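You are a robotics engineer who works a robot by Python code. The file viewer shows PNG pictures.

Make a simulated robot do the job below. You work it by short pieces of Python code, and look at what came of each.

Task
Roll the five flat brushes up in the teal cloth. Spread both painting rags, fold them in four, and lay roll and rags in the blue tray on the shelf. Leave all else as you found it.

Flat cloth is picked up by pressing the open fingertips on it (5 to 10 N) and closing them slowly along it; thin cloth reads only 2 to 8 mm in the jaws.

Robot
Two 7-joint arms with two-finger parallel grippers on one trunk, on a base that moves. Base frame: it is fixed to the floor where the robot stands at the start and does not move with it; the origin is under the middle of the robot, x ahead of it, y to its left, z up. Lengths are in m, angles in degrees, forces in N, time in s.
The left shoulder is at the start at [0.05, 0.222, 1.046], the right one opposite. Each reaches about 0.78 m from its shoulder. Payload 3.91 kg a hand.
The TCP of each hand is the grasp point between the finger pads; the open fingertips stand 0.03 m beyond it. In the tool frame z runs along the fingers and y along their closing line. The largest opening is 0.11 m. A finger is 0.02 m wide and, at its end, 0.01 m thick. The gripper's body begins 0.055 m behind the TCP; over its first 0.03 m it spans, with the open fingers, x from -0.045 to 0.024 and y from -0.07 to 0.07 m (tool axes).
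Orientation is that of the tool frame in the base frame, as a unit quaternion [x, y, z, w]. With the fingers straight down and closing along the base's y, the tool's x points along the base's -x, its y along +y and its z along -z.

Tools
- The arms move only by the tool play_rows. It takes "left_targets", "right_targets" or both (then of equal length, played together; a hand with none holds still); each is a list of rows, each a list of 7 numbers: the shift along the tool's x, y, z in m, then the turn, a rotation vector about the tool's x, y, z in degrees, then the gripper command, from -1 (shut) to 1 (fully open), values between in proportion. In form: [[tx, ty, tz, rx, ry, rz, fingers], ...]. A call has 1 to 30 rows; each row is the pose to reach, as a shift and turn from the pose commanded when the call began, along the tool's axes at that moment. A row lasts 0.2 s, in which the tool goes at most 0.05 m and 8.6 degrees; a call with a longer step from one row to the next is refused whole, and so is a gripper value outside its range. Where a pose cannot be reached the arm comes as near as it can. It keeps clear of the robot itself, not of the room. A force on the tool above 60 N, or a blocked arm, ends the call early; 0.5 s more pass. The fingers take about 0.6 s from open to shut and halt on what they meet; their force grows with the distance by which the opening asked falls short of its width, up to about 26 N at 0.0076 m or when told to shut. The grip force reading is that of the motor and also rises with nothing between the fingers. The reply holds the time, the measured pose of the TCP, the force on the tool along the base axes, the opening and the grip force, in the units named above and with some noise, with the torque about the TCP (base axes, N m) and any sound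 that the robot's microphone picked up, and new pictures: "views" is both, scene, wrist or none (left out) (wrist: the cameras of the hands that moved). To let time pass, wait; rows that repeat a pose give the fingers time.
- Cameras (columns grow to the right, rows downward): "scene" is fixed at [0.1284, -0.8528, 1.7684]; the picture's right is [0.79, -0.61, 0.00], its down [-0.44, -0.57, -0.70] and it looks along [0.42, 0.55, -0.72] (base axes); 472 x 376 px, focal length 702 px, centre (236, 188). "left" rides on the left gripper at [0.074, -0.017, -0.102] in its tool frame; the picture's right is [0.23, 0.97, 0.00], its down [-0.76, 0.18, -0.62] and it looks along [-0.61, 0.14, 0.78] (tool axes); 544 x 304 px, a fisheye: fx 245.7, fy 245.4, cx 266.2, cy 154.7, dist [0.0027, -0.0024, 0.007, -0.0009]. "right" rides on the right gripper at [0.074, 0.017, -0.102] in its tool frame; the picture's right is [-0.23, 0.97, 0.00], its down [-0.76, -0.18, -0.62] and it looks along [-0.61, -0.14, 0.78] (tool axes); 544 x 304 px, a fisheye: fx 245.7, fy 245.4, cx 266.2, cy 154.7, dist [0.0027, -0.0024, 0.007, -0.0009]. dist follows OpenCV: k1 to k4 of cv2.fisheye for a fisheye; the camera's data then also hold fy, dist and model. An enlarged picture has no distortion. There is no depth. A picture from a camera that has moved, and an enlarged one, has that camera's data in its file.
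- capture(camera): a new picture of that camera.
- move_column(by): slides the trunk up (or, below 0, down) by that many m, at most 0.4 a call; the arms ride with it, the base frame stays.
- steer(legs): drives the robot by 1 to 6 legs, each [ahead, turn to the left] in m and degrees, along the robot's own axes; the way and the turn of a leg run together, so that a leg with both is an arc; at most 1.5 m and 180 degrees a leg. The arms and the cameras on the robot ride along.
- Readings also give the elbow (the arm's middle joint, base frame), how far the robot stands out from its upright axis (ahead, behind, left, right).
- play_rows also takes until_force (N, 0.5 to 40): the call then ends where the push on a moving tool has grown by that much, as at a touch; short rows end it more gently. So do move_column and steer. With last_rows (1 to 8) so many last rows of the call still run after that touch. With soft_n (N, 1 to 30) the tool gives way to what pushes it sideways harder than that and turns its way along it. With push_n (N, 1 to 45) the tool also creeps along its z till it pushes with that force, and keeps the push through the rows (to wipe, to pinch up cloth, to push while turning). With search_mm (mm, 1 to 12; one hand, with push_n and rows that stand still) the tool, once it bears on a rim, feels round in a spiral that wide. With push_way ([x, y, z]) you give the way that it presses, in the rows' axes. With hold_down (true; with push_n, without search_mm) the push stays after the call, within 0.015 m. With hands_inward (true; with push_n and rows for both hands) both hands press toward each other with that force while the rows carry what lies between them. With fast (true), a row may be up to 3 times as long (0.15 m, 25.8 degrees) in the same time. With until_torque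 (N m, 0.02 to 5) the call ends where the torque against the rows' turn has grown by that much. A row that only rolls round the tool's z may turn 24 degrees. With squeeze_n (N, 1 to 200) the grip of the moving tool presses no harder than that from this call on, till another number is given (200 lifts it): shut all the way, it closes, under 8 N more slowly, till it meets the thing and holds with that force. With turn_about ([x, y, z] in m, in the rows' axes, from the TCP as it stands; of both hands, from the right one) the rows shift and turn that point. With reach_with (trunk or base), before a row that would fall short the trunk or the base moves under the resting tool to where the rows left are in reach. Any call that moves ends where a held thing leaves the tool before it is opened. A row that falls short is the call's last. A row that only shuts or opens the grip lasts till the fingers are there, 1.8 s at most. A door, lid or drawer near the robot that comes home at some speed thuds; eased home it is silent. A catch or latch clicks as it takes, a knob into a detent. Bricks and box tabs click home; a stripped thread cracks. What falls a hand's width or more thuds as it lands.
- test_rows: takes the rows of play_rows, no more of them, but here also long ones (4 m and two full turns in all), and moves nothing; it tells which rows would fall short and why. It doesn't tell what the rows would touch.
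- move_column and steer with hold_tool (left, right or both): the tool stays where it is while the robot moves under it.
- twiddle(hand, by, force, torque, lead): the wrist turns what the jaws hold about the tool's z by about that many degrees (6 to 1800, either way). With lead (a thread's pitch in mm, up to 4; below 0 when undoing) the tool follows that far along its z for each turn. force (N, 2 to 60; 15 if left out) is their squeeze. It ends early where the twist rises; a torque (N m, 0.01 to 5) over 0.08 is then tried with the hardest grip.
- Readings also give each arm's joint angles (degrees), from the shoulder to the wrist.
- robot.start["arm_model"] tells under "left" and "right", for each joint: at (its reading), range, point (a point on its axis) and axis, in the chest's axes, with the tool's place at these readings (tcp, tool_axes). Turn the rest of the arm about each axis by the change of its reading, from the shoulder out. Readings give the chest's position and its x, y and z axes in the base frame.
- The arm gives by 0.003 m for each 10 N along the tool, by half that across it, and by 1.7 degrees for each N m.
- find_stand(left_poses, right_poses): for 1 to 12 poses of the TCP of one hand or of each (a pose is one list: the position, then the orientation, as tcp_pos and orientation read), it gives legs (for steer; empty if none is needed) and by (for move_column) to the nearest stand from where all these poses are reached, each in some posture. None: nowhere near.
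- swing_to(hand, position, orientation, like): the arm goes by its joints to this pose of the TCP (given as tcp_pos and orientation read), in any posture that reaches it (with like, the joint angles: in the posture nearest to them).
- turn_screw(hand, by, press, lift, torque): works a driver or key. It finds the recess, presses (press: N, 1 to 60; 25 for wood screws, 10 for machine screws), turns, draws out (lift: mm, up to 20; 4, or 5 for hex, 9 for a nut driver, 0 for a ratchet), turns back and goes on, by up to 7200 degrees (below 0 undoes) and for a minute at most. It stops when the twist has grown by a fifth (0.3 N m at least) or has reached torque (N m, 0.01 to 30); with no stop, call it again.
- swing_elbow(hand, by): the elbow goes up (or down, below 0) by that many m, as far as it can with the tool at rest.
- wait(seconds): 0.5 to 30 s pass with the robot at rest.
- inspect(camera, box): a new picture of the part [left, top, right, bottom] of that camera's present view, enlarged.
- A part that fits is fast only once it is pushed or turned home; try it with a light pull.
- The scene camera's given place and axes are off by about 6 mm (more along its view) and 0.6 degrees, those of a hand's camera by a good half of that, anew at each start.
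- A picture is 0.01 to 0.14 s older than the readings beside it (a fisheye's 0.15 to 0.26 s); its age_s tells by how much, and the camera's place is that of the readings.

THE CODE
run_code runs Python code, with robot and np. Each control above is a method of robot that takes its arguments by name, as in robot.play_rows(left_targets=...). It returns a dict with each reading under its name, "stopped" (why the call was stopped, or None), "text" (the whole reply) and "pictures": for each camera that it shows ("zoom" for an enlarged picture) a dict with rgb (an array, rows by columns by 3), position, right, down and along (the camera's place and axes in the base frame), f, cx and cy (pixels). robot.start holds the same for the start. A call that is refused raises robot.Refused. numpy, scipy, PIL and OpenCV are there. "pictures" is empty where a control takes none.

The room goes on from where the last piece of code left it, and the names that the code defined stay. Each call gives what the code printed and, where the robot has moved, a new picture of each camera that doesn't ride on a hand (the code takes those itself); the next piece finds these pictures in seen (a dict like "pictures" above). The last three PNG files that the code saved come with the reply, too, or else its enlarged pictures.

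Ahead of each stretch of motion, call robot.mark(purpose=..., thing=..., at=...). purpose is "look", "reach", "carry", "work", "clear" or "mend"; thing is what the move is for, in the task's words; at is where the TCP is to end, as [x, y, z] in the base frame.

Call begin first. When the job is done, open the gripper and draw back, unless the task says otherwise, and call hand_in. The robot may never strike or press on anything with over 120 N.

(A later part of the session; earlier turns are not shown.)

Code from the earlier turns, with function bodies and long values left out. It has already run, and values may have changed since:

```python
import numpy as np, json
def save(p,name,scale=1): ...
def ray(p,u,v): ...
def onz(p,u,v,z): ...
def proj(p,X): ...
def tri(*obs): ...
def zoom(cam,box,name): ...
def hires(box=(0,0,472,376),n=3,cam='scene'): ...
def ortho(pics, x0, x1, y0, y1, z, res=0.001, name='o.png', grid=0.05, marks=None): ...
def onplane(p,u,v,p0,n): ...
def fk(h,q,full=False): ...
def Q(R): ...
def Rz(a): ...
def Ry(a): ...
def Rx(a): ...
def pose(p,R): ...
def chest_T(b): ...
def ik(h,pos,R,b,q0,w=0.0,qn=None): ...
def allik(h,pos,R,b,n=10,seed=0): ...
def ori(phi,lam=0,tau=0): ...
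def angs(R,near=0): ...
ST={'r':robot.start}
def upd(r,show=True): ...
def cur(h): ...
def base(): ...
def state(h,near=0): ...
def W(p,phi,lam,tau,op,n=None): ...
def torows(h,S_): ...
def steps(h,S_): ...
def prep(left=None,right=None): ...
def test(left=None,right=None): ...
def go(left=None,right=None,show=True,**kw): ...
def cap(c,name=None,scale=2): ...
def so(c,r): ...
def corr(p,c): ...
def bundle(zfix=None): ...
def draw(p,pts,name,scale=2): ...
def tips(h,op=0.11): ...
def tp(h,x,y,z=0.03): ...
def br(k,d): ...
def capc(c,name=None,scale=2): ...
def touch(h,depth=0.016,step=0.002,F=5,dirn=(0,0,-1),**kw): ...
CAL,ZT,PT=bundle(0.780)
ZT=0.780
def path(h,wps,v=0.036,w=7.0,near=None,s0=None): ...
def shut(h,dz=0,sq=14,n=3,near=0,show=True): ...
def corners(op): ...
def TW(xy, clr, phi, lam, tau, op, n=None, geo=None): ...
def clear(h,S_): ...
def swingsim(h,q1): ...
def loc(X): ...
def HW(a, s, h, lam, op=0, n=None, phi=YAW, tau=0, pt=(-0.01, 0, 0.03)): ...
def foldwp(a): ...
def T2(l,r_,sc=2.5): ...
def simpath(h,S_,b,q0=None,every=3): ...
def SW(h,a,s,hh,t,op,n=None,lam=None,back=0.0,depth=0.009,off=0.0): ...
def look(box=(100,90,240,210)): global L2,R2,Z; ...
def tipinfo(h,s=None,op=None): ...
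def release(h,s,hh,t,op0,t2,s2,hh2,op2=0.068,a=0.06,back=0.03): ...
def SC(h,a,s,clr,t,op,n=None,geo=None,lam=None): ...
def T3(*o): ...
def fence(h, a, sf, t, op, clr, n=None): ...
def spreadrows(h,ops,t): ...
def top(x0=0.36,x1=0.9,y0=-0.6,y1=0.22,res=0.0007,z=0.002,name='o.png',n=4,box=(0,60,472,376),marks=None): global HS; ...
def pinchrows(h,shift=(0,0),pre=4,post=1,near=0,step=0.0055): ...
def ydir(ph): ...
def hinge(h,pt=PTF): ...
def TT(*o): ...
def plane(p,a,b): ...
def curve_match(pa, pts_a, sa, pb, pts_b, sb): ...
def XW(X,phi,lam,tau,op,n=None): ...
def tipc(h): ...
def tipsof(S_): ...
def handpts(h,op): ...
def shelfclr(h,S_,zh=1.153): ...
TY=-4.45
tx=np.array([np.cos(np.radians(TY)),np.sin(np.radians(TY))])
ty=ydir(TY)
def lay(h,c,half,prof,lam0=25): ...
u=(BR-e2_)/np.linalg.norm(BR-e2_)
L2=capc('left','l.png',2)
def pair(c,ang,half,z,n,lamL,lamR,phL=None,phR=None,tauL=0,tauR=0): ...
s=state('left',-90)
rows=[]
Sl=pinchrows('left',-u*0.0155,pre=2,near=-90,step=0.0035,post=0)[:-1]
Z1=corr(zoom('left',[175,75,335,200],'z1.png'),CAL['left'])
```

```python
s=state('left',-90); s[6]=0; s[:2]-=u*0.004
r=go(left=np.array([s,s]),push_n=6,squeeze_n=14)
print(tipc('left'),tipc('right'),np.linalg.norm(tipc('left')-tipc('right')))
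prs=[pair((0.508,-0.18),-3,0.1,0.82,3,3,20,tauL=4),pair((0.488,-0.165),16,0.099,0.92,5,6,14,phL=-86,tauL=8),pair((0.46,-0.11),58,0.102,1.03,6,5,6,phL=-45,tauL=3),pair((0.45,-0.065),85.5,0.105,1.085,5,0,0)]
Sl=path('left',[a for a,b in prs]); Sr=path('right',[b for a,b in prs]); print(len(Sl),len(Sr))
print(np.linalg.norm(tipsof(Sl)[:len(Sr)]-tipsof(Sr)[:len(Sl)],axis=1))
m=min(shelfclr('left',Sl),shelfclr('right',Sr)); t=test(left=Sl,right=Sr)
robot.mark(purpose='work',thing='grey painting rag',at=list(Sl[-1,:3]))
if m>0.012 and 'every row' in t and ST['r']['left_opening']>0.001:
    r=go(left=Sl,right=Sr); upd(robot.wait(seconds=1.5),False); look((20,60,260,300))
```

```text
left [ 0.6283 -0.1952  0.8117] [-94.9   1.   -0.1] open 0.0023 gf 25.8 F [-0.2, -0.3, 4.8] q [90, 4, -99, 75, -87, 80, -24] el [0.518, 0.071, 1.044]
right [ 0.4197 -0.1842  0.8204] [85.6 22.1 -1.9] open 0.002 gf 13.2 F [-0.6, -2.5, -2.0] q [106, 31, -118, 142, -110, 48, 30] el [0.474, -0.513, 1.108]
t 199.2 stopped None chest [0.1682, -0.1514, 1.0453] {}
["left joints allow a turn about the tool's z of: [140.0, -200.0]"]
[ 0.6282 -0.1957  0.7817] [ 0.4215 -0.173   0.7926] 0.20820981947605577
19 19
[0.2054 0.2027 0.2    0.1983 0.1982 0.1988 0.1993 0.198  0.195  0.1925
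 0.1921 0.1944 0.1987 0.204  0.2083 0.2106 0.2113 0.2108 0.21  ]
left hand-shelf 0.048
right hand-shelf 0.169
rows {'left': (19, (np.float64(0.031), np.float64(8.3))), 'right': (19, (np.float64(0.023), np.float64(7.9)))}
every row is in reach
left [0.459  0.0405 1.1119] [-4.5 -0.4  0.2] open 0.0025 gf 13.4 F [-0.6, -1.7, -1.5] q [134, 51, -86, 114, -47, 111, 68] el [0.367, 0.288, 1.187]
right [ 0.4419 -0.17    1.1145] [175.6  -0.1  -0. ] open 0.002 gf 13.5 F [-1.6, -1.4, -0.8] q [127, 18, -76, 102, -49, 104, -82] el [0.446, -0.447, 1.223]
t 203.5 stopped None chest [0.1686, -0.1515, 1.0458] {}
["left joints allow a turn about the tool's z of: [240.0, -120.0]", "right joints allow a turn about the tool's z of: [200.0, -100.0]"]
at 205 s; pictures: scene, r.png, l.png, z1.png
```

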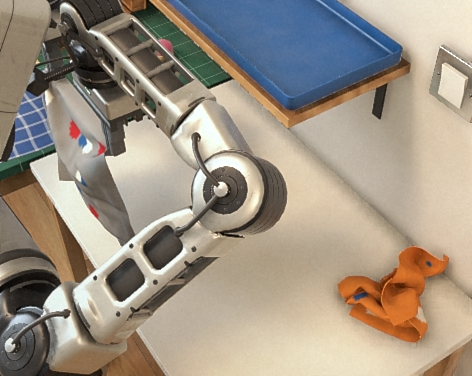

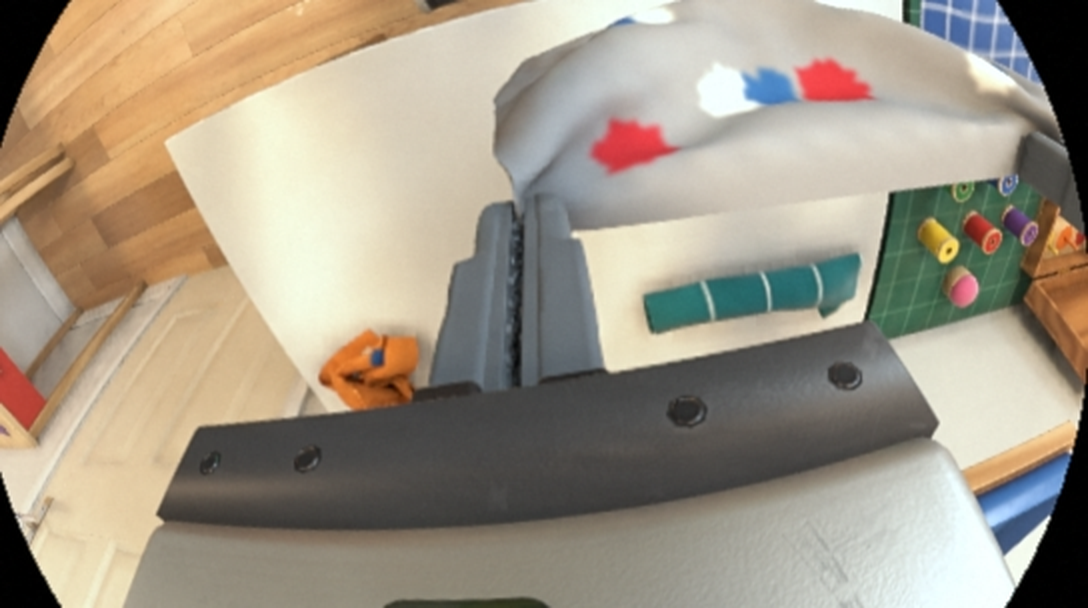

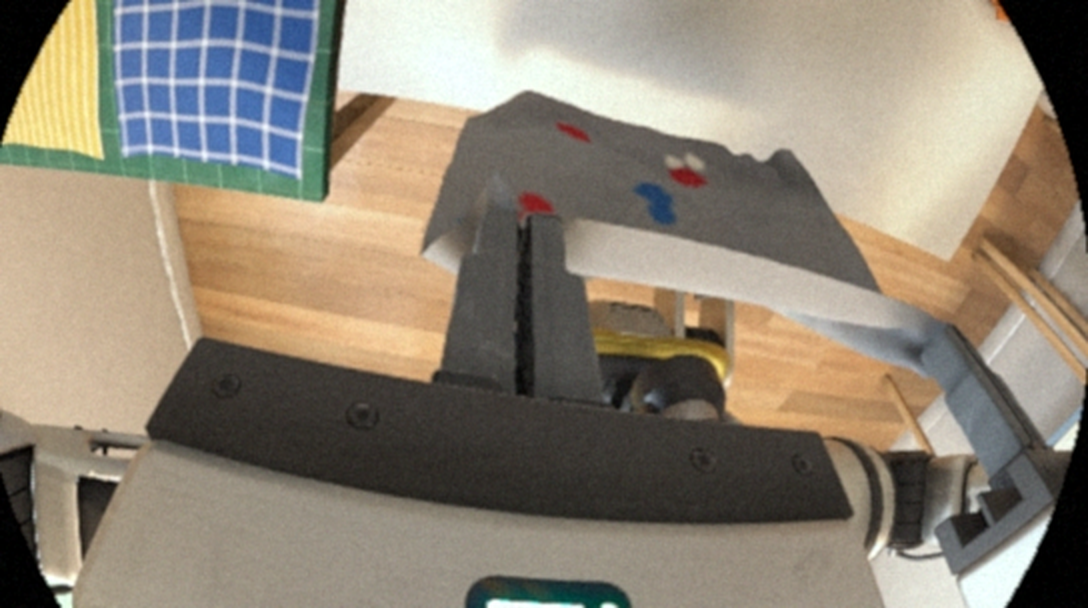

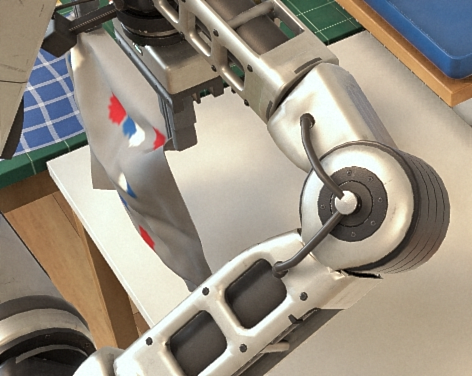

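```python
Z1=corr(zoom('left',[200,30,450,170],'z1.png'),CAL['left']); save(Z1,'z1.png',1.8)
Z2=corr(zoom('left',[345,55,425,115],'z2.png'),CAL['left'])
Z3=corr(zoom('scene',[40,110,160,260],'z3.png'),CAL['scene']); save(Z3,'z3.png',1.6)
for u_,v_ in ((468,117),(528,92),(650,128),(790,150)): print([onz(L2,u_/2,v_/2,z) for z in (0.81,0.83)])
```

```text
[array([0.4123, 0.0828, 0.81  ]), array([0.4184, 0.0811, 0.83  ])]
[array([0.4407, 0.0361, 0.81  ]), array([0.4454, 0.0366, 0.83  ])]
[array([ 0.4277, -0.0714,  0.81  ]), array([ 0.4331, -0.0656,  0.83  ])]
[array([ 0.44  , -0.2106,  0.81  ]), array([ 0.4447, -0.1979,  0.83  ])]
at 205 s; pictures: z1.png, z2.png, z3.png
```

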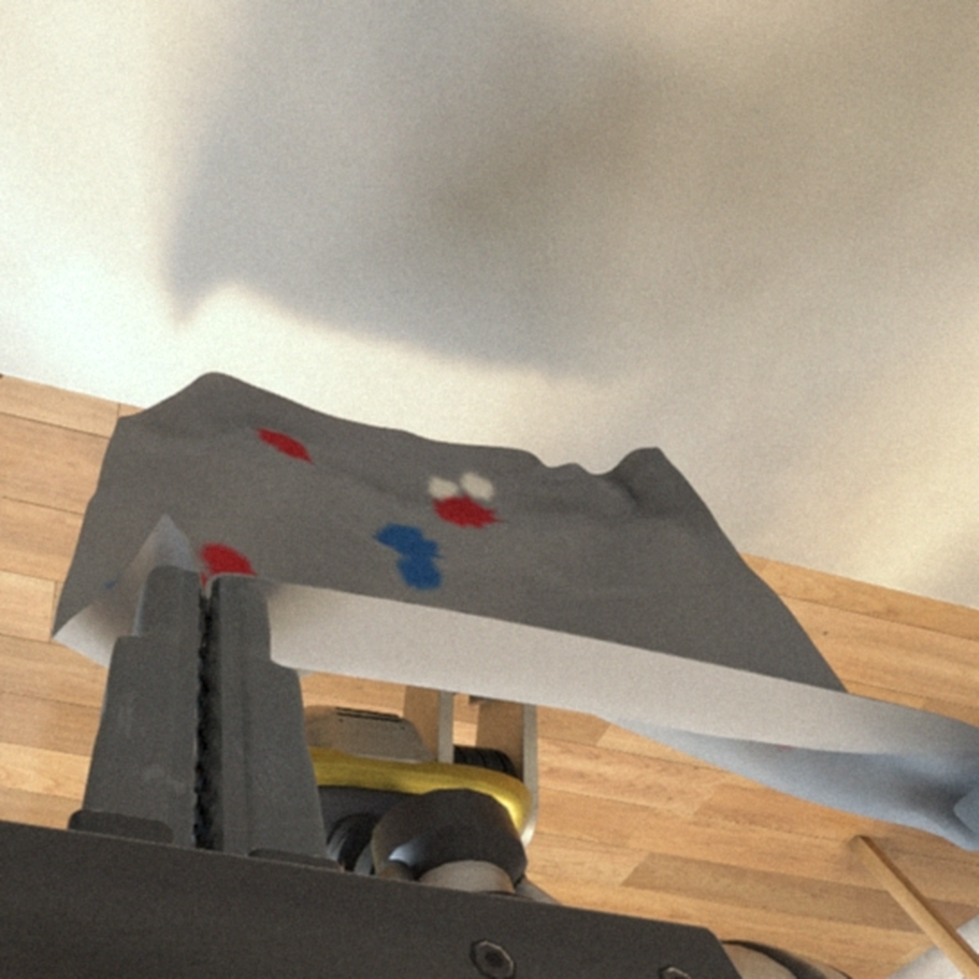

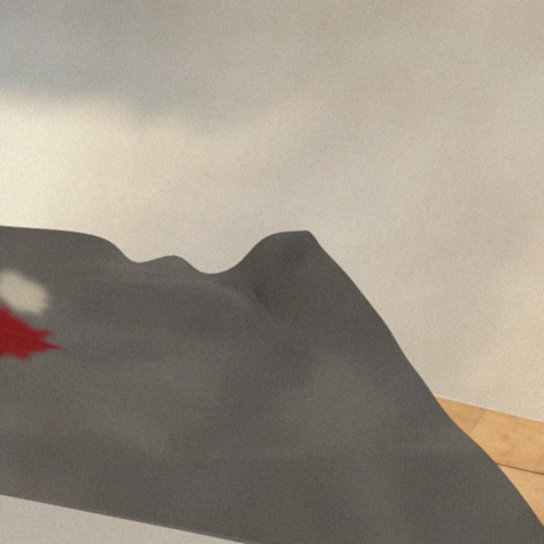

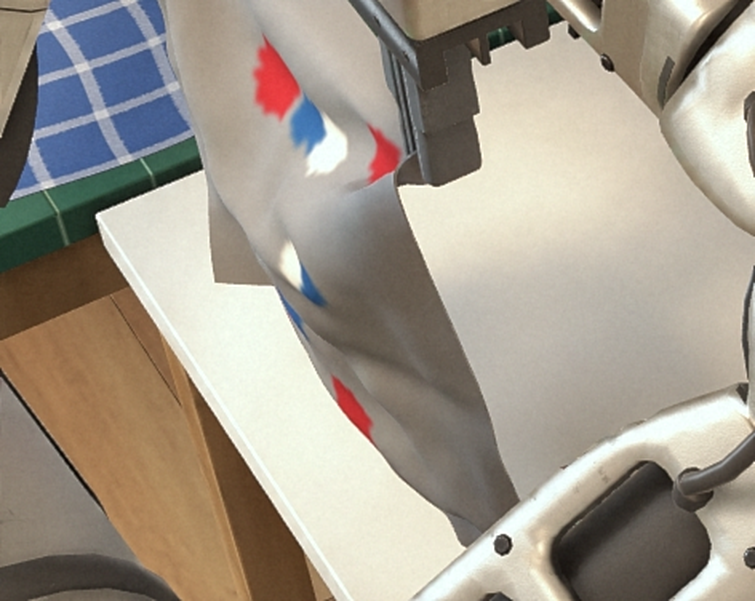

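```python
c=np.array([0.0,-0.03])
prof=[(0.438,0.268,0,3),(0.458,0.232,2,2),(0.535,0.16,10,4),(0.62,0.085,14,4),(0.675,0.034,8,3),(0.698,0.007,2,3)]
SS={'left':path('left',[XW([*(c+tx*x+ty*0.106),ZT+hh],TY,lam,0,0,n) for x,hh,lam,n in prof]),'right':path('right',[XW([*(c+tx*x-ty*0.106),ZT+hh],180+TY,-lam,0,0,n) for x,hh,lam,n in prof])}
m=min(shelfclr(h,SS[h]) for h in SS); t=test(**SS); print([tipsof(SS[h])[-1] for h in SS])
robot.mark(purpose='work',thing='grey painting rag',at=list(SS['left'][-1,:3]))
if m>0.012 and 'every row' in t:
    r=go(**SS); look((50,100,290,300))
```

```text
left hand-shelf 0.026
right hand-shelf 0.032
rows {'left': (19, (np.float64(0.029), np.float64(2.4))), 'right': (19, (np.float64(0.029), np.float64(2.4)))}
every row is in reach
[array([0.7041, 0.0215, 0.787 ]), array([ 0.6877, -0.1898,  0.787 ])]
left [0.7033 0.0206 0.8172] [-4.6  2.4 -0.6] open 0.0025 gf 14.1 F [-0.9, 0.7, -1.3] q [94, 32, -105, 78, -85, 77, 41] el [0.483, 0.21, 1.061]
right [ 0.6867 -0.1896  0.8174] [175.8  -1.9  -0.1] open 0.002 gf 13.2 F [-1.1, -0.9, 0.0] q [93, 12, -102, 71, -86, 79, -117] el [0.512, -0.42, 1.055]
t 209.4 stopped None chest [0.1686, -0.1514, 1.0455] {}
["left joints allow a turn about the tool's z of: [210.0, -130.0]", "right joints allow a turn about the tool's z of: [290.0, -50.0]"]
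at 209 s; pictures: scene, r.png, l.png, z1.png
```

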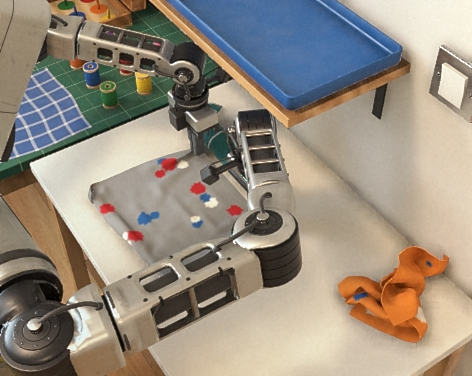

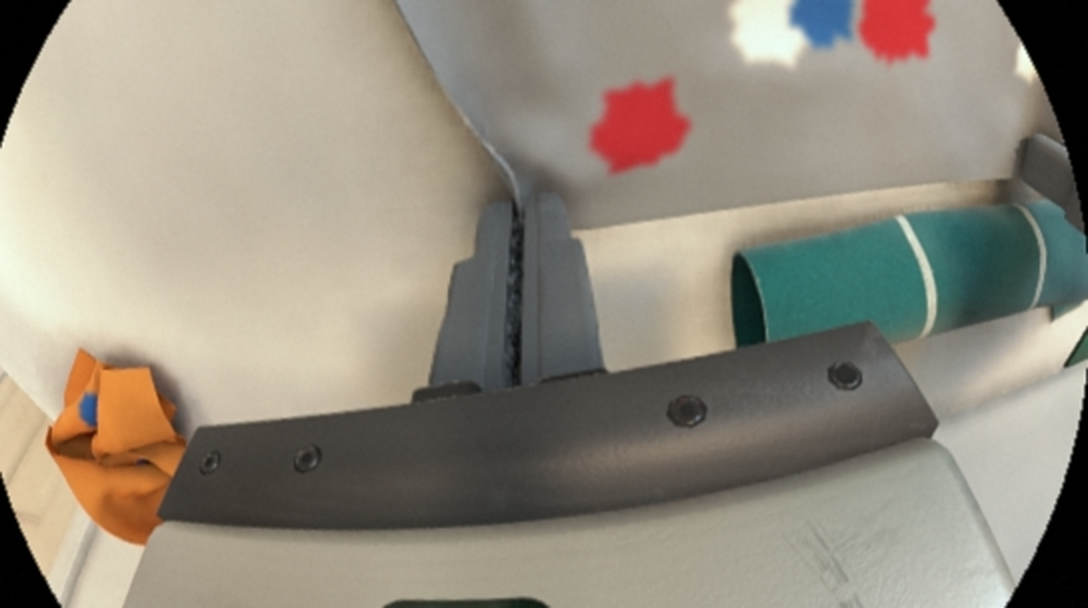

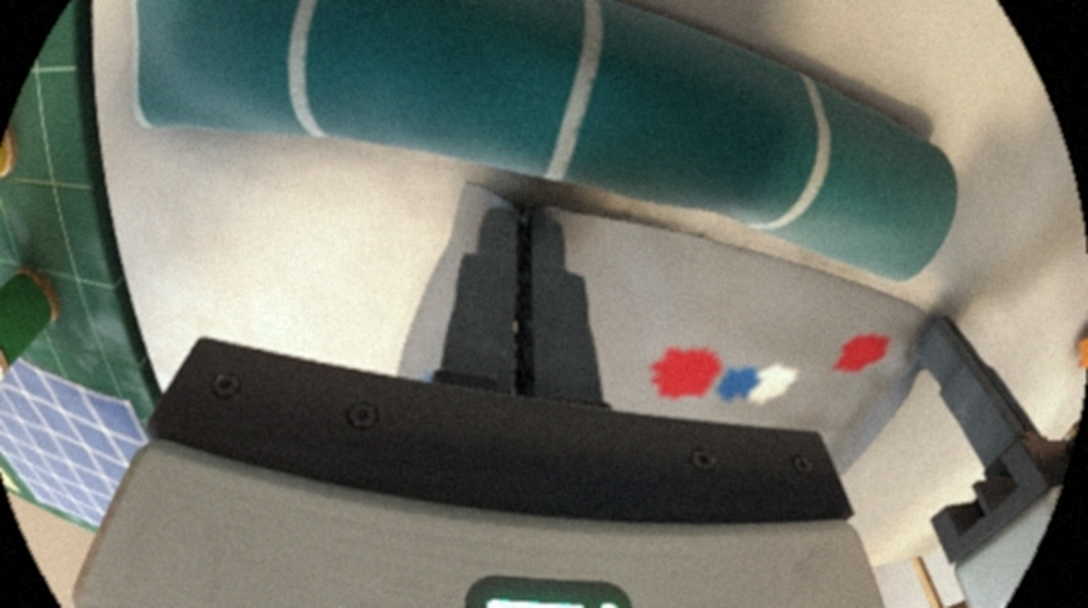

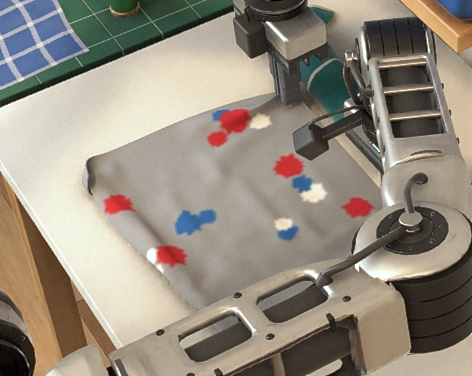

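```python
print(state('left'),state('right'))
```

```text
[ 0.7033  0.0206  0.8172 -4.5983  2.4322 -0.5906  0.    ] [  0.6867  -0.1896   0.8174 175.759   -1.9471  -0.0721   0.    ]
at 209 s; pictures: none, as the robot has not moved
```

```python
import dis
top(0.36,0.9,-0.6,0.22,res=0.0007,name='o.png')
zoom('scene',(60,130,330,345),'z.png')
```

```text
at 209 s; pictures: o.png, z.png
```

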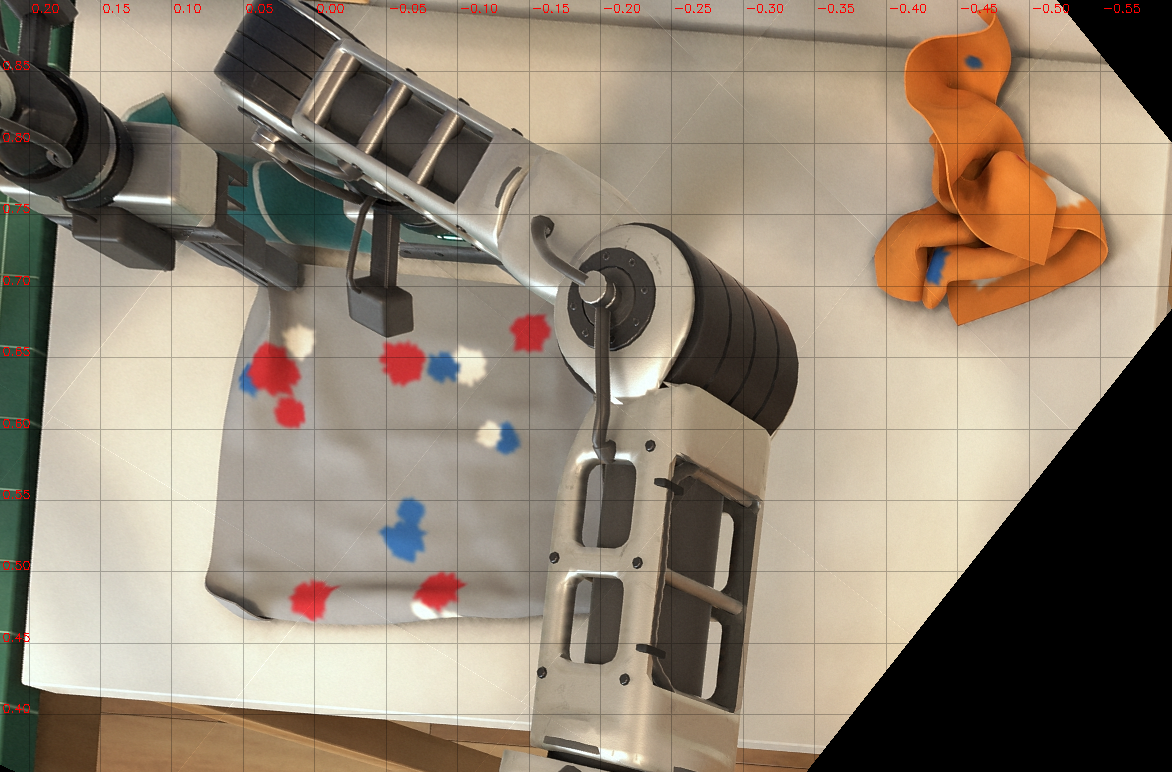

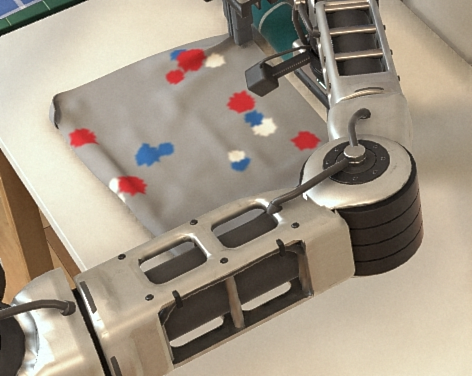

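```python
L2=capc('left','l.png',2)
Z=zoom('scene',(80,170,190,290),'z.png')
R2=capc('right','r.png',2)
```

```text
at 209 s; pictures: l.png, z.png, r.png
```

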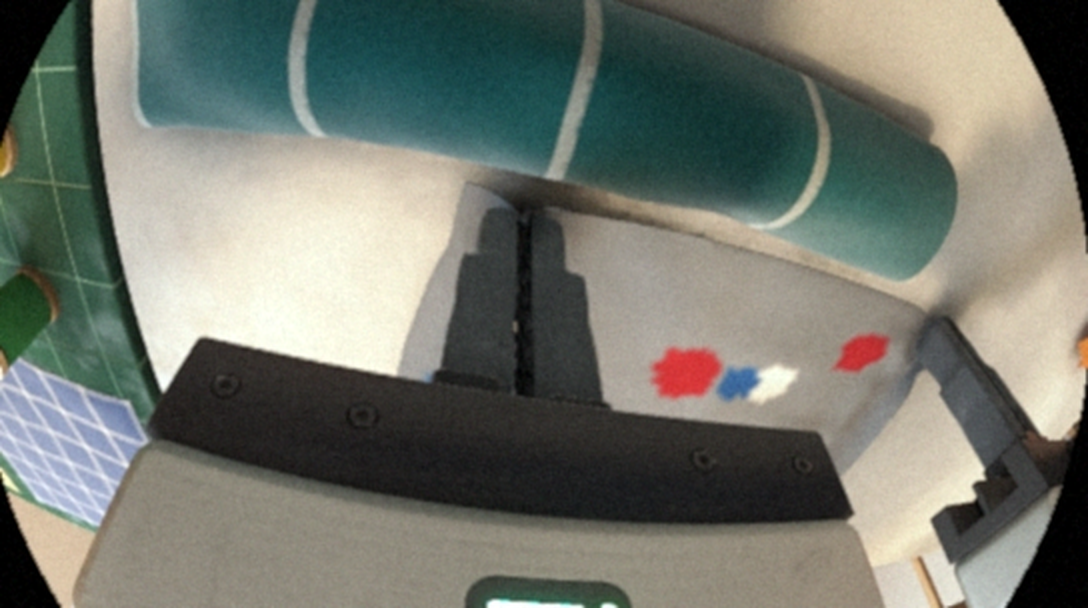

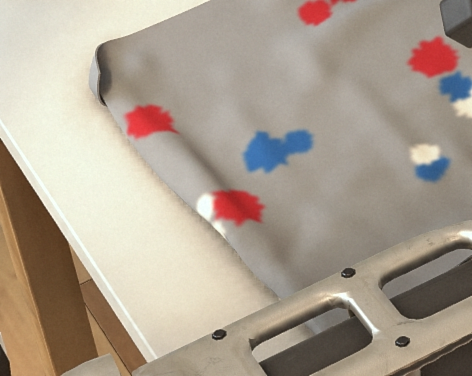

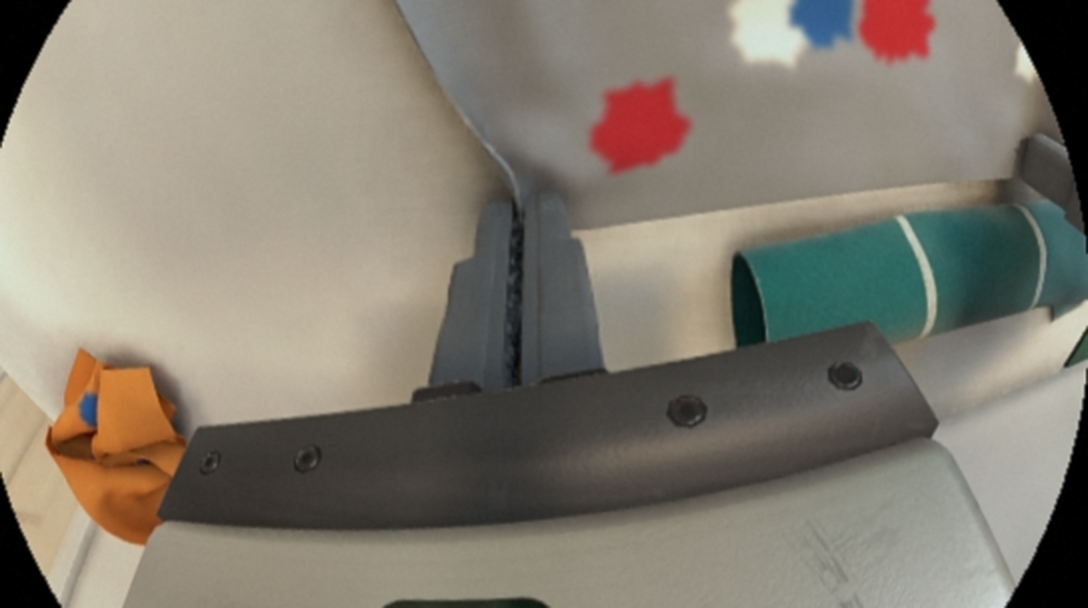

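```python
def zs(box,name,n=4,scale=2,cam='scene'):
    ims=[]
    for i in range(n):
        p=robot.inspect(camera=cam,box=list(box))['pictures']['zoom']
        ims.append(p['rgb'].astype(float))
    p=dict(p); p['rgb']=np.mean(ims,0).astype(np.uint8)
    save(p,name,scale)
    return corr(p,CAL[cam])
Za=zs((85,170,150,225),'za.png')
Zb=zs((105,200,180,275),'zb.png')
```

```text
at 209 s; pictures: za.png, zb.png
```

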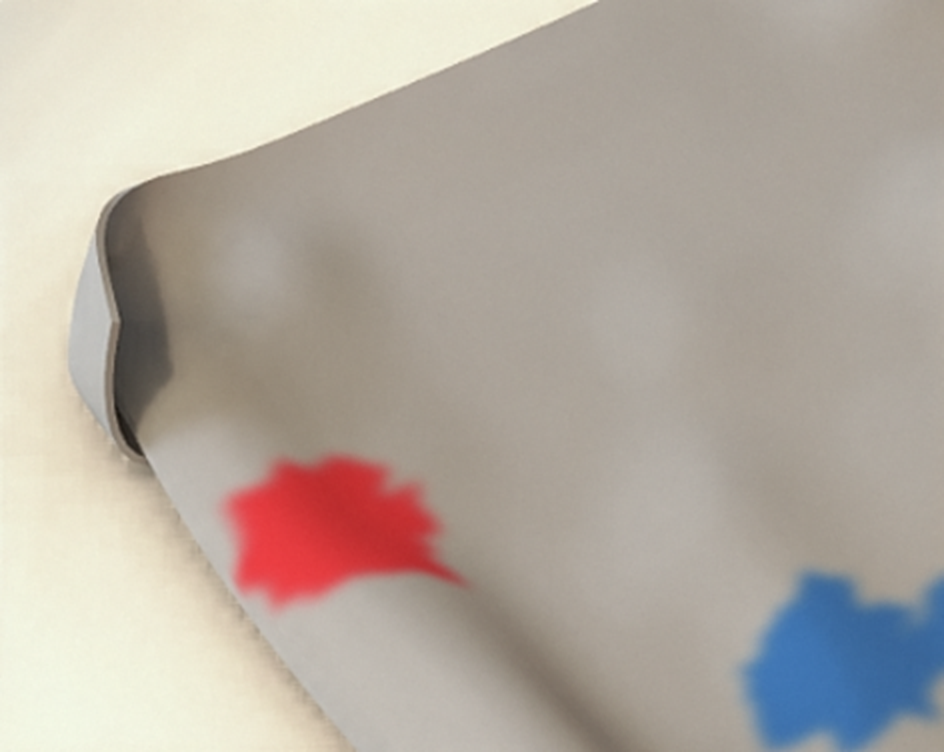

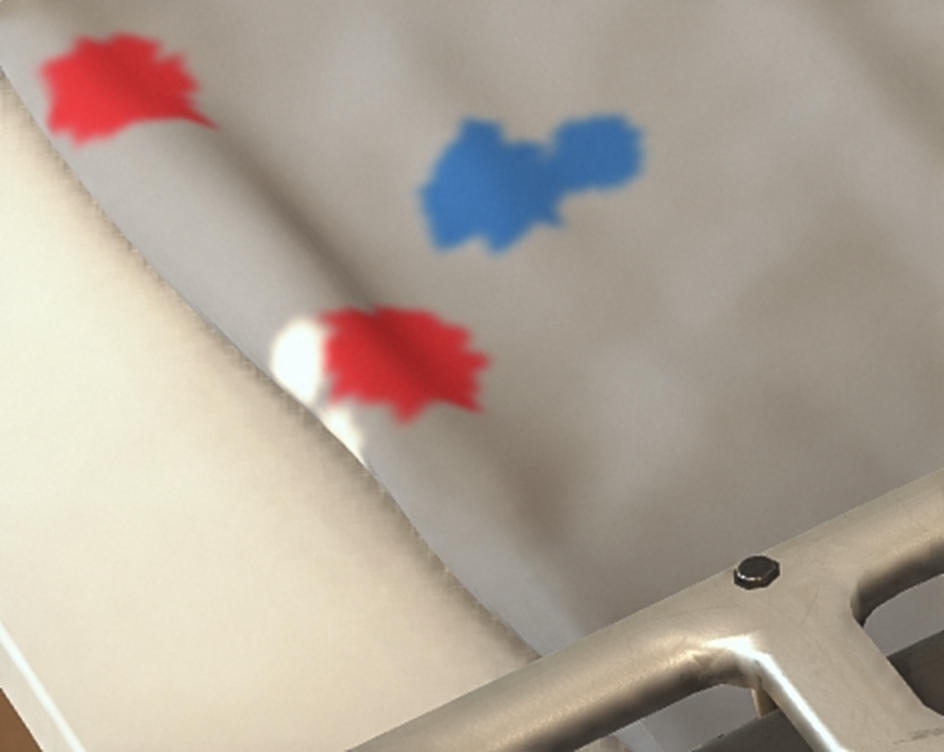

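```python
print(tx,ty,TY)
print(tipc('left'),tipc('right'))
am=robot.start['arm_model']
for h in ['left','right']:
    print(h,[j['range'] for j in am[h]['joints']] if 'joints' in am[h] else am[h].keys())
r=ST['r']; print({k:r[k] for k in r if k not in('pictures','text')})
import dis
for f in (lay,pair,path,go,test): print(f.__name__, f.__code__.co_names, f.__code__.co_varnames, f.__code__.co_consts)
```

```text
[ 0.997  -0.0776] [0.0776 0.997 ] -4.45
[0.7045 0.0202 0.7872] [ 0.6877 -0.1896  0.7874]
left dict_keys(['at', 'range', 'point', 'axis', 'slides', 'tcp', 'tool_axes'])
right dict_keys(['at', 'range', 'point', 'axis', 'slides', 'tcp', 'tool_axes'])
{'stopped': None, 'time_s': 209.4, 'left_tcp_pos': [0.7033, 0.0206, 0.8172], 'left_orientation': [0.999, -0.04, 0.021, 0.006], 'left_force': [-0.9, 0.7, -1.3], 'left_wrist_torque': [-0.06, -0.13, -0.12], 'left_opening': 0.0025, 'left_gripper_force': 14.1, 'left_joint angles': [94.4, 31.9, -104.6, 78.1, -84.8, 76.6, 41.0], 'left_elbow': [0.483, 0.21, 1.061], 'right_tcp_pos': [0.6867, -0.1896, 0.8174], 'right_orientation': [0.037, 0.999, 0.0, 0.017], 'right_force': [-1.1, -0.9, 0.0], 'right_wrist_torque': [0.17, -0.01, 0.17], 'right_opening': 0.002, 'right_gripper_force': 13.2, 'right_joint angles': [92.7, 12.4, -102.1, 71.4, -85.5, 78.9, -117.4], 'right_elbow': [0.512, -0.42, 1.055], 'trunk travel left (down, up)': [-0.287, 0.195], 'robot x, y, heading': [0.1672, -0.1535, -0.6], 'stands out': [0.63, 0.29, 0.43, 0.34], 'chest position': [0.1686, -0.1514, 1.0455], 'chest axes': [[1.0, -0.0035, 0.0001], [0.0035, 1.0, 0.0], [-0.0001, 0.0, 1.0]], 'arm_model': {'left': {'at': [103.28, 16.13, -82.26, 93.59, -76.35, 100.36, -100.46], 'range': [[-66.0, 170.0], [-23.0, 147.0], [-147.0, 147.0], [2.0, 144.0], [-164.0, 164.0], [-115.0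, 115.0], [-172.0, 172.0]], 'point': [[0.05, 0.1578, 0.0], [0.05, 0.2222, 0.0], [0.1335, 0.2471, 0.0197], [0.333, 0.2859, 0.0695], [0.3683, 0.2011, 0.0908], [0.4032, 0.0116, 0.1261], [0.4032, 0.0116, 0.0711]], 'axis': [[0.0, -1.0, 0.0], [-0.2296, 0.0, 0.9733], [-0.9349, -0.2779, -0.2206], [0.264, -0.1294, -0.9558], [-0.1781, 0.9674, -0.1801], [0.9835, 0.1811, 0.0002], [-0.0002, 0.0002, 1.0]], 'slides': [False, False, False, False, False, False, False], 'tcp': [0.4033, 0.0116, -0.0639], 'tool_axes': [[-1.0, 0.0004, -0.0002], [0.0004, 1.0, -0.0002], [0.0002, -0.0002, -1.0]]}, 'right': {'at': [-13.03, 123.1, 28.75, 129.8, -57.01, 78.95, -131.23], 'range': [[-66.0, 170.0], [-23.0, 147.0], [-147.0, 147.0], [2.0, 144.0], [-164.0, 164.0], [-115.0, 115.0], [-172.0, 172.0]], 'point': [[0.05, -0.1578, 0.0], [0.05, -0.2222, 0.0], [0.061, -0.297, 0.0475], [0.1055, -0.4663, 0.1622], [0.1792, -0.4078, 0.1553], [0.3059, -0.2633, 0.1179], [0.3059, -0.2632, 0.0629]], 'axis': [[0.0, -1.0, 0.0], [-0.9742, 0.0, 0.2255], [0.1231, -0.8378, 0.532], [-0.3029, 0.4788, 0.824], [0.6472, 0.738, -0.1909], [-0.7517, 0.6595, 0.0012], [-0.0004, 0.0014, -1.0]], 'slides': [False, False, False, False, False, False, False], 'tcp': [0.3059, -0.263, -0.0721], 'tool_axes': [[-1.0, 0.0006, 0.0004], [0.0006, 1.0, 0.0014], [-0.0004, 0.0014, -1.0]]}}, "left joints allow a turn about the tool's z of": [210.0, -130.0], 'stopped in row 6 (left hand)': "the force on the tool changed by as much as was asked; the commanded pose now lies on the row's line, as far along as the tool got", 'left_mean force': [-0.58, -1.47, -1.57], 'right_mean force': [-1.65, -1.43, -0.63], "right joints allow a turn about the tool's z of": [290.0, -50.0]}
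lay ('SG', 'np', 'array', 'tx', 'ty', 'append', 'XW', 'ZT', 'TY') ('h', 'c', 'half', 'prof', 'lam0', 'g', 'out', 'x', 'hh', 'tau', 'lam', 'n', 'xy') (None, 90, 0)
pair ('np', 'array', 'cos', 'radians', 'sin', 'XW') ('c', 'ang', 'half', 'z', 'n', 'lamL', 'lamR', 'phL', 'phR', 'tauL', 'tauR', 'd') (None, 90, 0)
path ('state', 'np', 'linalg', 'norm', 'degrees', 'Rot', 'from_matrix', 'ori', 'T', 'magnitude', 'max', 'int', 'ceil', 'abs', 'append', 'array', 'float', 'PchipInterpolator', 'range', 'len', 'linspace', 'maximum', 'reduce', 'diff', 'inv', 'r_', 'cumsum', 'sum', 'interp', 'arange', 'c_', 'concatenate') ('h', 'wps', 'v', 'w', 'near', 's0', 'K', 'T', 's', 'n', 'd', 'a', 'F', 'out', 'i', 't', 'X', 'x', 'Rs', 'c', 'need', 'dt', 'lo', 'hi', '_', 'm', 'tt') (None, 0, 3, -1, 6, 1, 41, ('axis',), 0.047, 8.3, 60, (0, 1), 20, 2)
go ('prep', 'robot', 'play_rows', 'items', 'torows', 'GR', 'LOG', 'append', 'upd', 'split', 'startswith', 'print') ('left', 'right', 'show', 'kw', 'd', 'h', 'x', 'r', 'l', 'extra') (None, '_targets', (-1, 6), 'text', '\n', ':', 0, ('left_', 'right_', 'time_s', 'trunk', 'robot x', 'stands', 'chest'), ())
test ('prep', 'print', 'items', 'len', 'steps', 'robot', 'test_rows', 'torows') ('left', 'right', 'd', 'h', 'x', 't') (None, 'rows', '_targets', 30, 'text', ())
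at 209 s; pictures: none, as the robot has not moved
```

```python
E0=np.array([0.400,-0.060])
def st2xy(s,t): return E0+s*tx+t*ty
def xy2st(p): d=np.array(p[:2])-E0; return np.array([d@tx,d@ty])
print(xy2st(tipc('left')),xy2st(tipc('right')))
def relay(h,t,prof,phi):
    return [XW([*st2xy(s,t),ZT+hh],phi,lam,tau,0,n) for s,hh,lam,tau,n in prof]
for lamL,lamR,tau in [(0,0,0),(10,-10,0),(0,0,15),(0,0,-15),(-10,10,0)]:
    prof=lambda lam,tau:[(0.20,0.11,lam*.4,tau*.4,None),(0.07,0.245,lam,tau,None),(0.0,0.288,lam,tau,None),(-0.035,0.285,lam,tau,None),(-0.035,0.22,lam,tau,None)]
    SL=path('left',relay('left',0.1035,prof(lamL,tau),-4.5)); SR=path('right',relay('right',-0.107,prof(lamR,tau),175.6),near=175)
    print(lamL,lamR,tau,len(SL),len(SR))
    print(test(left=SL,right=SR)[:600])
print(tipsof(SL[-1]) if 0 else '', ori(-4.5,0,15)[:,2], ori(175.6,0,15)[:,2])
```

```text
[0.2974 0.1036] [ 0.2969 -0.1069]
0 0 0 16 16
rows {'left': (16, (np.float64(0.044), np.float64(0.9))), 'right': (16, (np.float64(0.044), np.float64(0.7)))}
right hand would fall short: row 13, 14, 15, 16 (row 13: the arm would meet the robot's body; short by 0.019 m and 0.0 degrees; no clear posture reaches the last pose from here; it does with the base -0.1 m ahead and 0.0 to the left; it does with the tool turned by [-10.0, 11.0, 0.0] degrees about the base axes; with reach_with the robot looks for a place from which the rows are in reach)
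right hand would fall short: row 13, 14, 15, 16 (row 13: the arm would meet the robot's body; short by 0.019 m and 0.0 degrees; no clear posture reaches the last pose from here; it does with the base -0.1 m ahead and 0.0 to the left; it does with the tool turned by [-10.0, 11.0, 0.0] degrees about the base axes; with reach_with the robot looks for a place from which the rows are in reach)
10 -10 0 16 16
rows {'left': (16, (np.float64(0.044), np.float64(1.4))), 'right': (16, (np.float64(0.044), np.float64(1.4)))}
left hand would fall short: row 16 (row 16: joint 4 at its end (1 is at the shoulder); short by 0.01 m and 0.0 degrees; the last pose is in reach with the trunk moved by -0.05 m; with reach_with the robot looks for a place from which the rows are in reach)
right hand would fall short: row 12, 13, 14, 15, 16 (row 12: the arm would meet the robot's body; short by 0.016 m and 0.0 degrees; no clear posture reaches the last pose from here; it does with the base -0.1 m ahead and 0.0 to the left; it does with the tool turned by [-19.0, 23.0, -4.0] degrees about the base axes; with reach_with the robot looks for a place from which the rows are in reach)
left hand would fall short: row 16 (row 16: joint 4 at its end (1 is at the shoulder); short by 0.01 m and 0.0 degrees; the last pose is in reach with the trunk moved by -0.05 m; with reach_with the robot looks for a place from which the rows are in reach)
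right hand would fall short: row 12, 13, 14, 15, 16 (row 12: the arm would meet the robot's body; short by 0.016 m and 0.0 degrees; no clear posture reaches the last pose from here; it does with the base -0.1 m ahead and 0.0 to the left; it does with the tool turned by [-19.0, 23.0, -4.0] degrees about the base axes; with reach_with the robo
0 0 15 16 16
rows {'left': (16, (np.float64(0.044), np.float64(2.0))), 'right': (16, (np.float64(0.044), np.float64(2.0)))}
right hand would fall short: row 13, 14, 15, 16 (row 13: the arm would meet the robot's body; short by 0.011 m and 0.0 degrees; no clear posture reaches the last pose from here; it does with the base -0.1 m ahead and 0.0 to the left; it does with the tool turned by [-15.0, 1.0, 0.0] degrees about the base axes; with reach_with the robot looks for a place from which the rows are in reach)
right hand would fall short: row 13, 14, 15, 16 (row 13: the arm would meet the robot's body; short by 0.011 m and 0.0 degrees; no clear posture reaches the last pose from here; it does with the base -0.1 m ahead and 0.0 to the left; it does with the tool turned by [-15.0, 1.0, 0.0] degrees about the base axes; with reach_with the robot looks for a place from which the rows are in reach)
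0 0 -15 16 16
rows {'left': (16, (np.float64(0.044), np.float64(2.0))), 'right': (16, (np.float64(0.044), np.float64(2.0)))}
right hand would fall short: row 13, 14, 15, 16 (row 13: the arm would meet the robot's body; short by 0.021 m and 0.0 degrees; no clear posture reaches the last pose from here; it does with the base -0.1 m ahead and 0.0 to the left; it does with the tool turned by [1.0, 14.0, 4.0] degrees about the base axes; with reach_with the robot looks for a place from which the rows are in reach)
right hand would fall short: row 13, 14, 15, 16 (row 13: the arm would meet the robot's body; short by 0.021 m and 0.0 degrees; no clear posture reaches the last pose from here; it does with the base -0.1 m ahead and 0.0 to the left; it does with the tool turned by [1.0, 14.0, 4.0] degrees about the base axes; with reach_with the robot looks for a place from which the rows are in reach)
-10 10 0 16 16
rows {'left': (16, (np.float64(0.044), np.float64(1.8))), 'right': (16, (np.float64(0.044), np.float64(1.6)))}
right hand would fall short: row 13, 14, 15 (row 13: the arm would meet the robot's body; short by 0.006 m and 0.0 degrees; another posture of the arm reaches the last pose; with reach_with the robot looks for a place from which the rows are in reach)
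right hand would fall short: row 13, 14, 15 (row 13: the arm would meet the robot's body; short by 0.006 m and 0.0 degrees; another posture of the arm reaches the last pose; with reach_with the robot looks for a place from which the rows are in reach)
 [ 0.0203  0.258  -0.9659] [-0.0199 -0.2581 -0.9659]
at 209 s; pictures: scene
```

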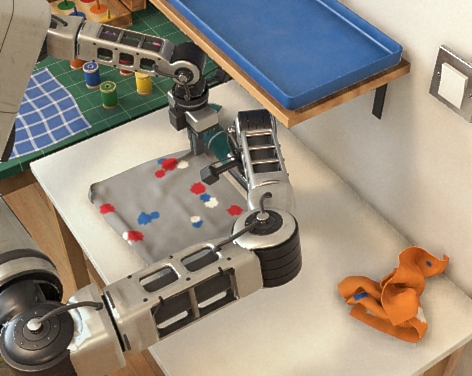

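```python
def mk(g,tau=0):
    return [(0.19,0.095,0,0,None),(0.075,0.225,g*6,tau*.5,None),(0.0,0.287,g*15,tau,None),(-0.035,0.283,g*19,tau,None),(-0.035,0.22,g*19,tau,None)]
SL=path('left',relay('left',0.1035,mk(-1),-4.5)); SR=path('right',relay('right',-0.107,mk(1,5),175.6),near=175)
print(len(SL),len(SR)); t=test(left=SL,right=SR); 
print(shelfclr('left',SL),shelfclr('right',SR))
print(np.round(SR,3))
```

```text
15 15
rows {'left': (15, (np.float64(0.042), np.float64(4.0))), 'right': (15, (np.float64(0.042), np.float64(4.0)))}
right hand would fall short: row 13, 14 (row 13: the arm would meet the robot's body; short by 0.022 m and 3.0 degrees; another posture of the arm reaches the last pose; with reach_with the robot looks for a place from which the rows are in reach)
left hand-shelf 0.016
right hand-shelf 0.019
0.015662808337672356 0.018854462514604646
[[  0.659  -0.188   0.838 175.702  -1.675  -0.067   0.   ]
 [  0.632  -0.185   0.859 175.651  -1.23   -0.053   0.   ]
 [  0.606  -0.183   0.882 175.614  -0.656  -0.03    0.   ]
 [  0.581  -0.181   0.905 175.6     0.      0.      0.   ]
 [  0.558  -0.179   0.93  175.6     0.776   0.179   0.   ]
 [  0.535  -0.177   0.957 175.6     1.75    0.598   0.   ]
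 [  0.514  -0.176   0.984 175.6     2.935   1.177   0.   ]
 [  0.492  -0.174   1.011 175.6     4.347   1.837   0.   ]
 [  0.47   -0.171   1.035 175.6     6.      2.5     0.   ]
 [  0.448  -0.169   1.061 175.6     8.343   3.432   0.   ]
 [  0.425  -0.167   1.085 175.6    11.501   4.494   0.   ]
 [  0.4    -0.165   1.096 175.6    15.      5.      0.   ]
 [  0.367  -0.162   1.091 175.6    19.      5.      0.   ]
 [  0.367  -0.162   1.07  175.6    19.      5.      0.   ]
 [  0.367  -0.162   1.028 175.6    19.      5.      0.   ]]
at 209 s; pictures: scene
```

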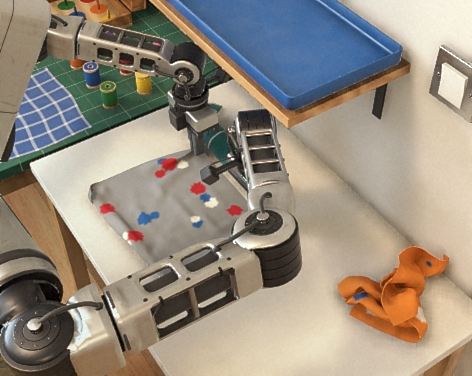

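```python
import io,contextlib
def qtest(**k):
    with contextlib.redirect_stdout(io.StringIO()):
        return test(**k)
def mk2(lam,tau,dphi,phi0,t,smin=-0.035):
    pr=[(0.19,0.095,0),(0.075,0.225,.4),(0.0,0.287,.85),(smin,0.283,1),(smin,0.22,1)]
    return [XW([*st2xy(s,t),ZT+hh],phi0+dphi*f,lam*f,tau*f,0) for s,hh,f in pr]
for lam in (5,10,15):
  for tau in (-15,0,15,25):
    for dphi in (-20,0,20):
        SR=path('right',mk2(lam,tau,dphi,175.6,-0.107),near=175)
        t=qtest(left=None,right=SR)
        print(lam,tau,dphi,t[:130])
```

```text
5 -15 -20 right hand would fall short: row 12, 13, 14, 15 (row 12: the arm would meet the robot's body; short by 0.015 m and 2.0 degrees; no
5 -15 0 right hand would fall short: row 12, 13, 14, 15 (row 12: the arm would meet the robot's body; short by 0.015 m and 1.0 degrees; no
5 -15 20 right hand would fall short: row 12, 13, 14 (row 12: the arm would meet the robot's body; short by 0.01 m and 1.0 degrees; another
5 0 -20 right hand would fall short: row 12, 13, 14 (row 12: the arm would meet the robot's body; short by 0.005 m and 1.0 degrees; anothe
5 0 0 right hand would fall short: row 12, 13, 14, 15 (row 12: the arm would meet the robot's body; short by 0.013 m and 0.0 degrees; no
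5 0 20 right hand would fall short: row 12, 13, 14, 15 (row 12: the arm would meet the robot's body; short by 0.016 m and 2.0 degrees; no
5 15 -20 every row is in reach
5 15 0 right hand would fall short: row 12, 13, 14 (row 12: the arm would meet the robot's body; short by 0.006 m and 1.0 degrees; anothe
5 15 20 right hand would fall short: row 12, 13, 14, 15 (row 12: the arm would meet the robot's body; short by 0.017 m and 2.0 degrees; no
5 25 -20 every row is in reach
5 25 0 every row is in reach
5 25 20 right hand would fall short: row 12, 13, 14, 15, 16 (row 12: the arm would meet the robot's body; short by 0.015 m and 2.0 degrees
10 -15 -20 right hand would fall short: row 12, 13, 14, 15 (row 12: the arm would meet the robot's body; short by 0.01 m and 1.0 degrees; no 
10 -15 0 right hand would fall short: row 12, 13, 14 (row 12: the arm would meet the robot's body; short by 0.01 m and 1.0 degrees; another
10 -15 20 right hand would fall short: row 13, 14 (row 13: the arm would meet the robot's body; short by 0.036 m and 5.0 degrees; another po
10 0 -20 right hand would fall short: row 13, 14 (row 13: the arm would meet the robot's body; short by 0.032 m and 3.0 degrees; another po
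10 0 0 right hand would fall short: row 12, 13, 14 (row 12: the arm would meet the robot's body; short by 0.007 m and 0.0 degrees; anothe
10 0 20 right hand would fall short: row 12, 13, 14 (row 12: the arm would meet the robot's body; short by 0.01 m and 1.0 degrees; another
10 15 -20 every row is in reach
10 15 0 right hand would fall short: row 13, 14 (row 13: the arm would meet the robot's body; short by 0.035 m and 3.0 degrees; another po
10 15 20 right hand would fall short: row 12, 13, 14, 15 (row 12: the arm would meet the robot's body; short by 0.011 m and 2.0 degrees; no
10 25 -20 every row is in reach
10 25 0 every row is in reach
10 25 20 right hand would fall short: row 12, 13, 14, 15 (row 12: the arm would meet the robot's body; short by 0.01 m and 2.0 degrees; no 
15 -15 -20 right hand would fall short: row 12, 13, 14 (row 12: the arm would meet the robot's body; short by 0.004 m and 1.0 degrees; anothe
15 -15 0 right hand would fall short: row 13, 14 (row 13: the arm would meet the robot's body; short by 0.036 m and 3.0 degrees; another po
15 -15 20 right hand would fall short: row 13, 14 (row 13: the arm would meet the robot's body; short by 0.025 m and 4.0 degrees; another po
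15 0 -20 right hand would fall short: row 13, 14 (row 13: the arm would meet the robot's body; short by 0.023 m and 2.0 degrees; another po
15 0 0 right hand would fall short: row 13, 14 (row 13: the arm would meet the robot's body; short by 0.034 m and 2.0 degrees; another po
15 0 20 right hand would fall short: row 13, 14 (row 13: the arm would meet the robot's body; short by 0.036 m and 4.0 degrees; another po
15 15 -20 every row is in reach
15 15 0 right hand would fall short: row 13, 14 (row 13: the arm would meet the robot's body; short by 0.023 m and 2.0 degrees; another po
15 15 20 right hand would fall short: row 12, 13, 14 (row 12: the arm would meet the robot's body; short by 0.005 m and 1.0 degrees; anothe
15 25 -20 every row is in reach
15 25 0 every row is in reach
15 25 20 right hand would fall short: row 13, 14 (row 13: the arm would meet the robot's body; short by 0.038 m and 5.0 degrees; another po
at 209 s; pictures: scene
```

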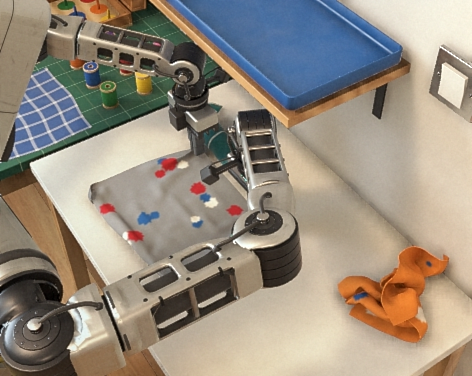

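```python
SR=path('right',mk2(10,18,-20,175.6,-0.107),near=175)
SL=path('left',mk2(-8,-12,0,-4.5,0.1035))
print(len(SL),len(SR))
t=qtest(left=SL,right=SR); print(t)
ok='every row' in t and shelfclr('left',SL)>0.012 and shelfclr('right',SR)>0.012 and len(SL)==len(SR)
if ok:
    robot.mark(purpose='mend',thing='grey painting rag (tucked hem), hung over the table edge',at=[float(v) for v in SL[-1][:3]])
    r=go(left=SL,right=SR)
    Z=zs((0,130,220,340),'z.png',n=2)
    R2=capc('right','r.png',2)
```

```text
15 15
every row is in reach
left hand-shelf 0.017
right hand-shelf 0.019
left [0.379  0.0492 1.0305] [ -4.3  -8.4 -11.7] open 0.0025 gf 13.7 F [-0.2, -1.9, -1.7] q [129, 70, -87, 136, -39, 98, 70] el [0.315, 0.342, 1.123]
right [ 0.3659 -0.1567  1.0273] [155.6  10.1  17.9] open 0.002 gf 13.2 F [-1.1, -0.1, -0.2] q [125, 9, -87, 112, -36, 94, -53] el [0.46, -0.404, 1.218]
t 213.0 stopped None chest [0.1687, -0.1514, 1.046] {}
["left joints allow a turn about the tool's z of: [260.0, -110.0]", "right joints allow a turn about the tool's z of: [130.0, -140.0]"]
at 214 s; pictures: scene, z.png, r.png
```

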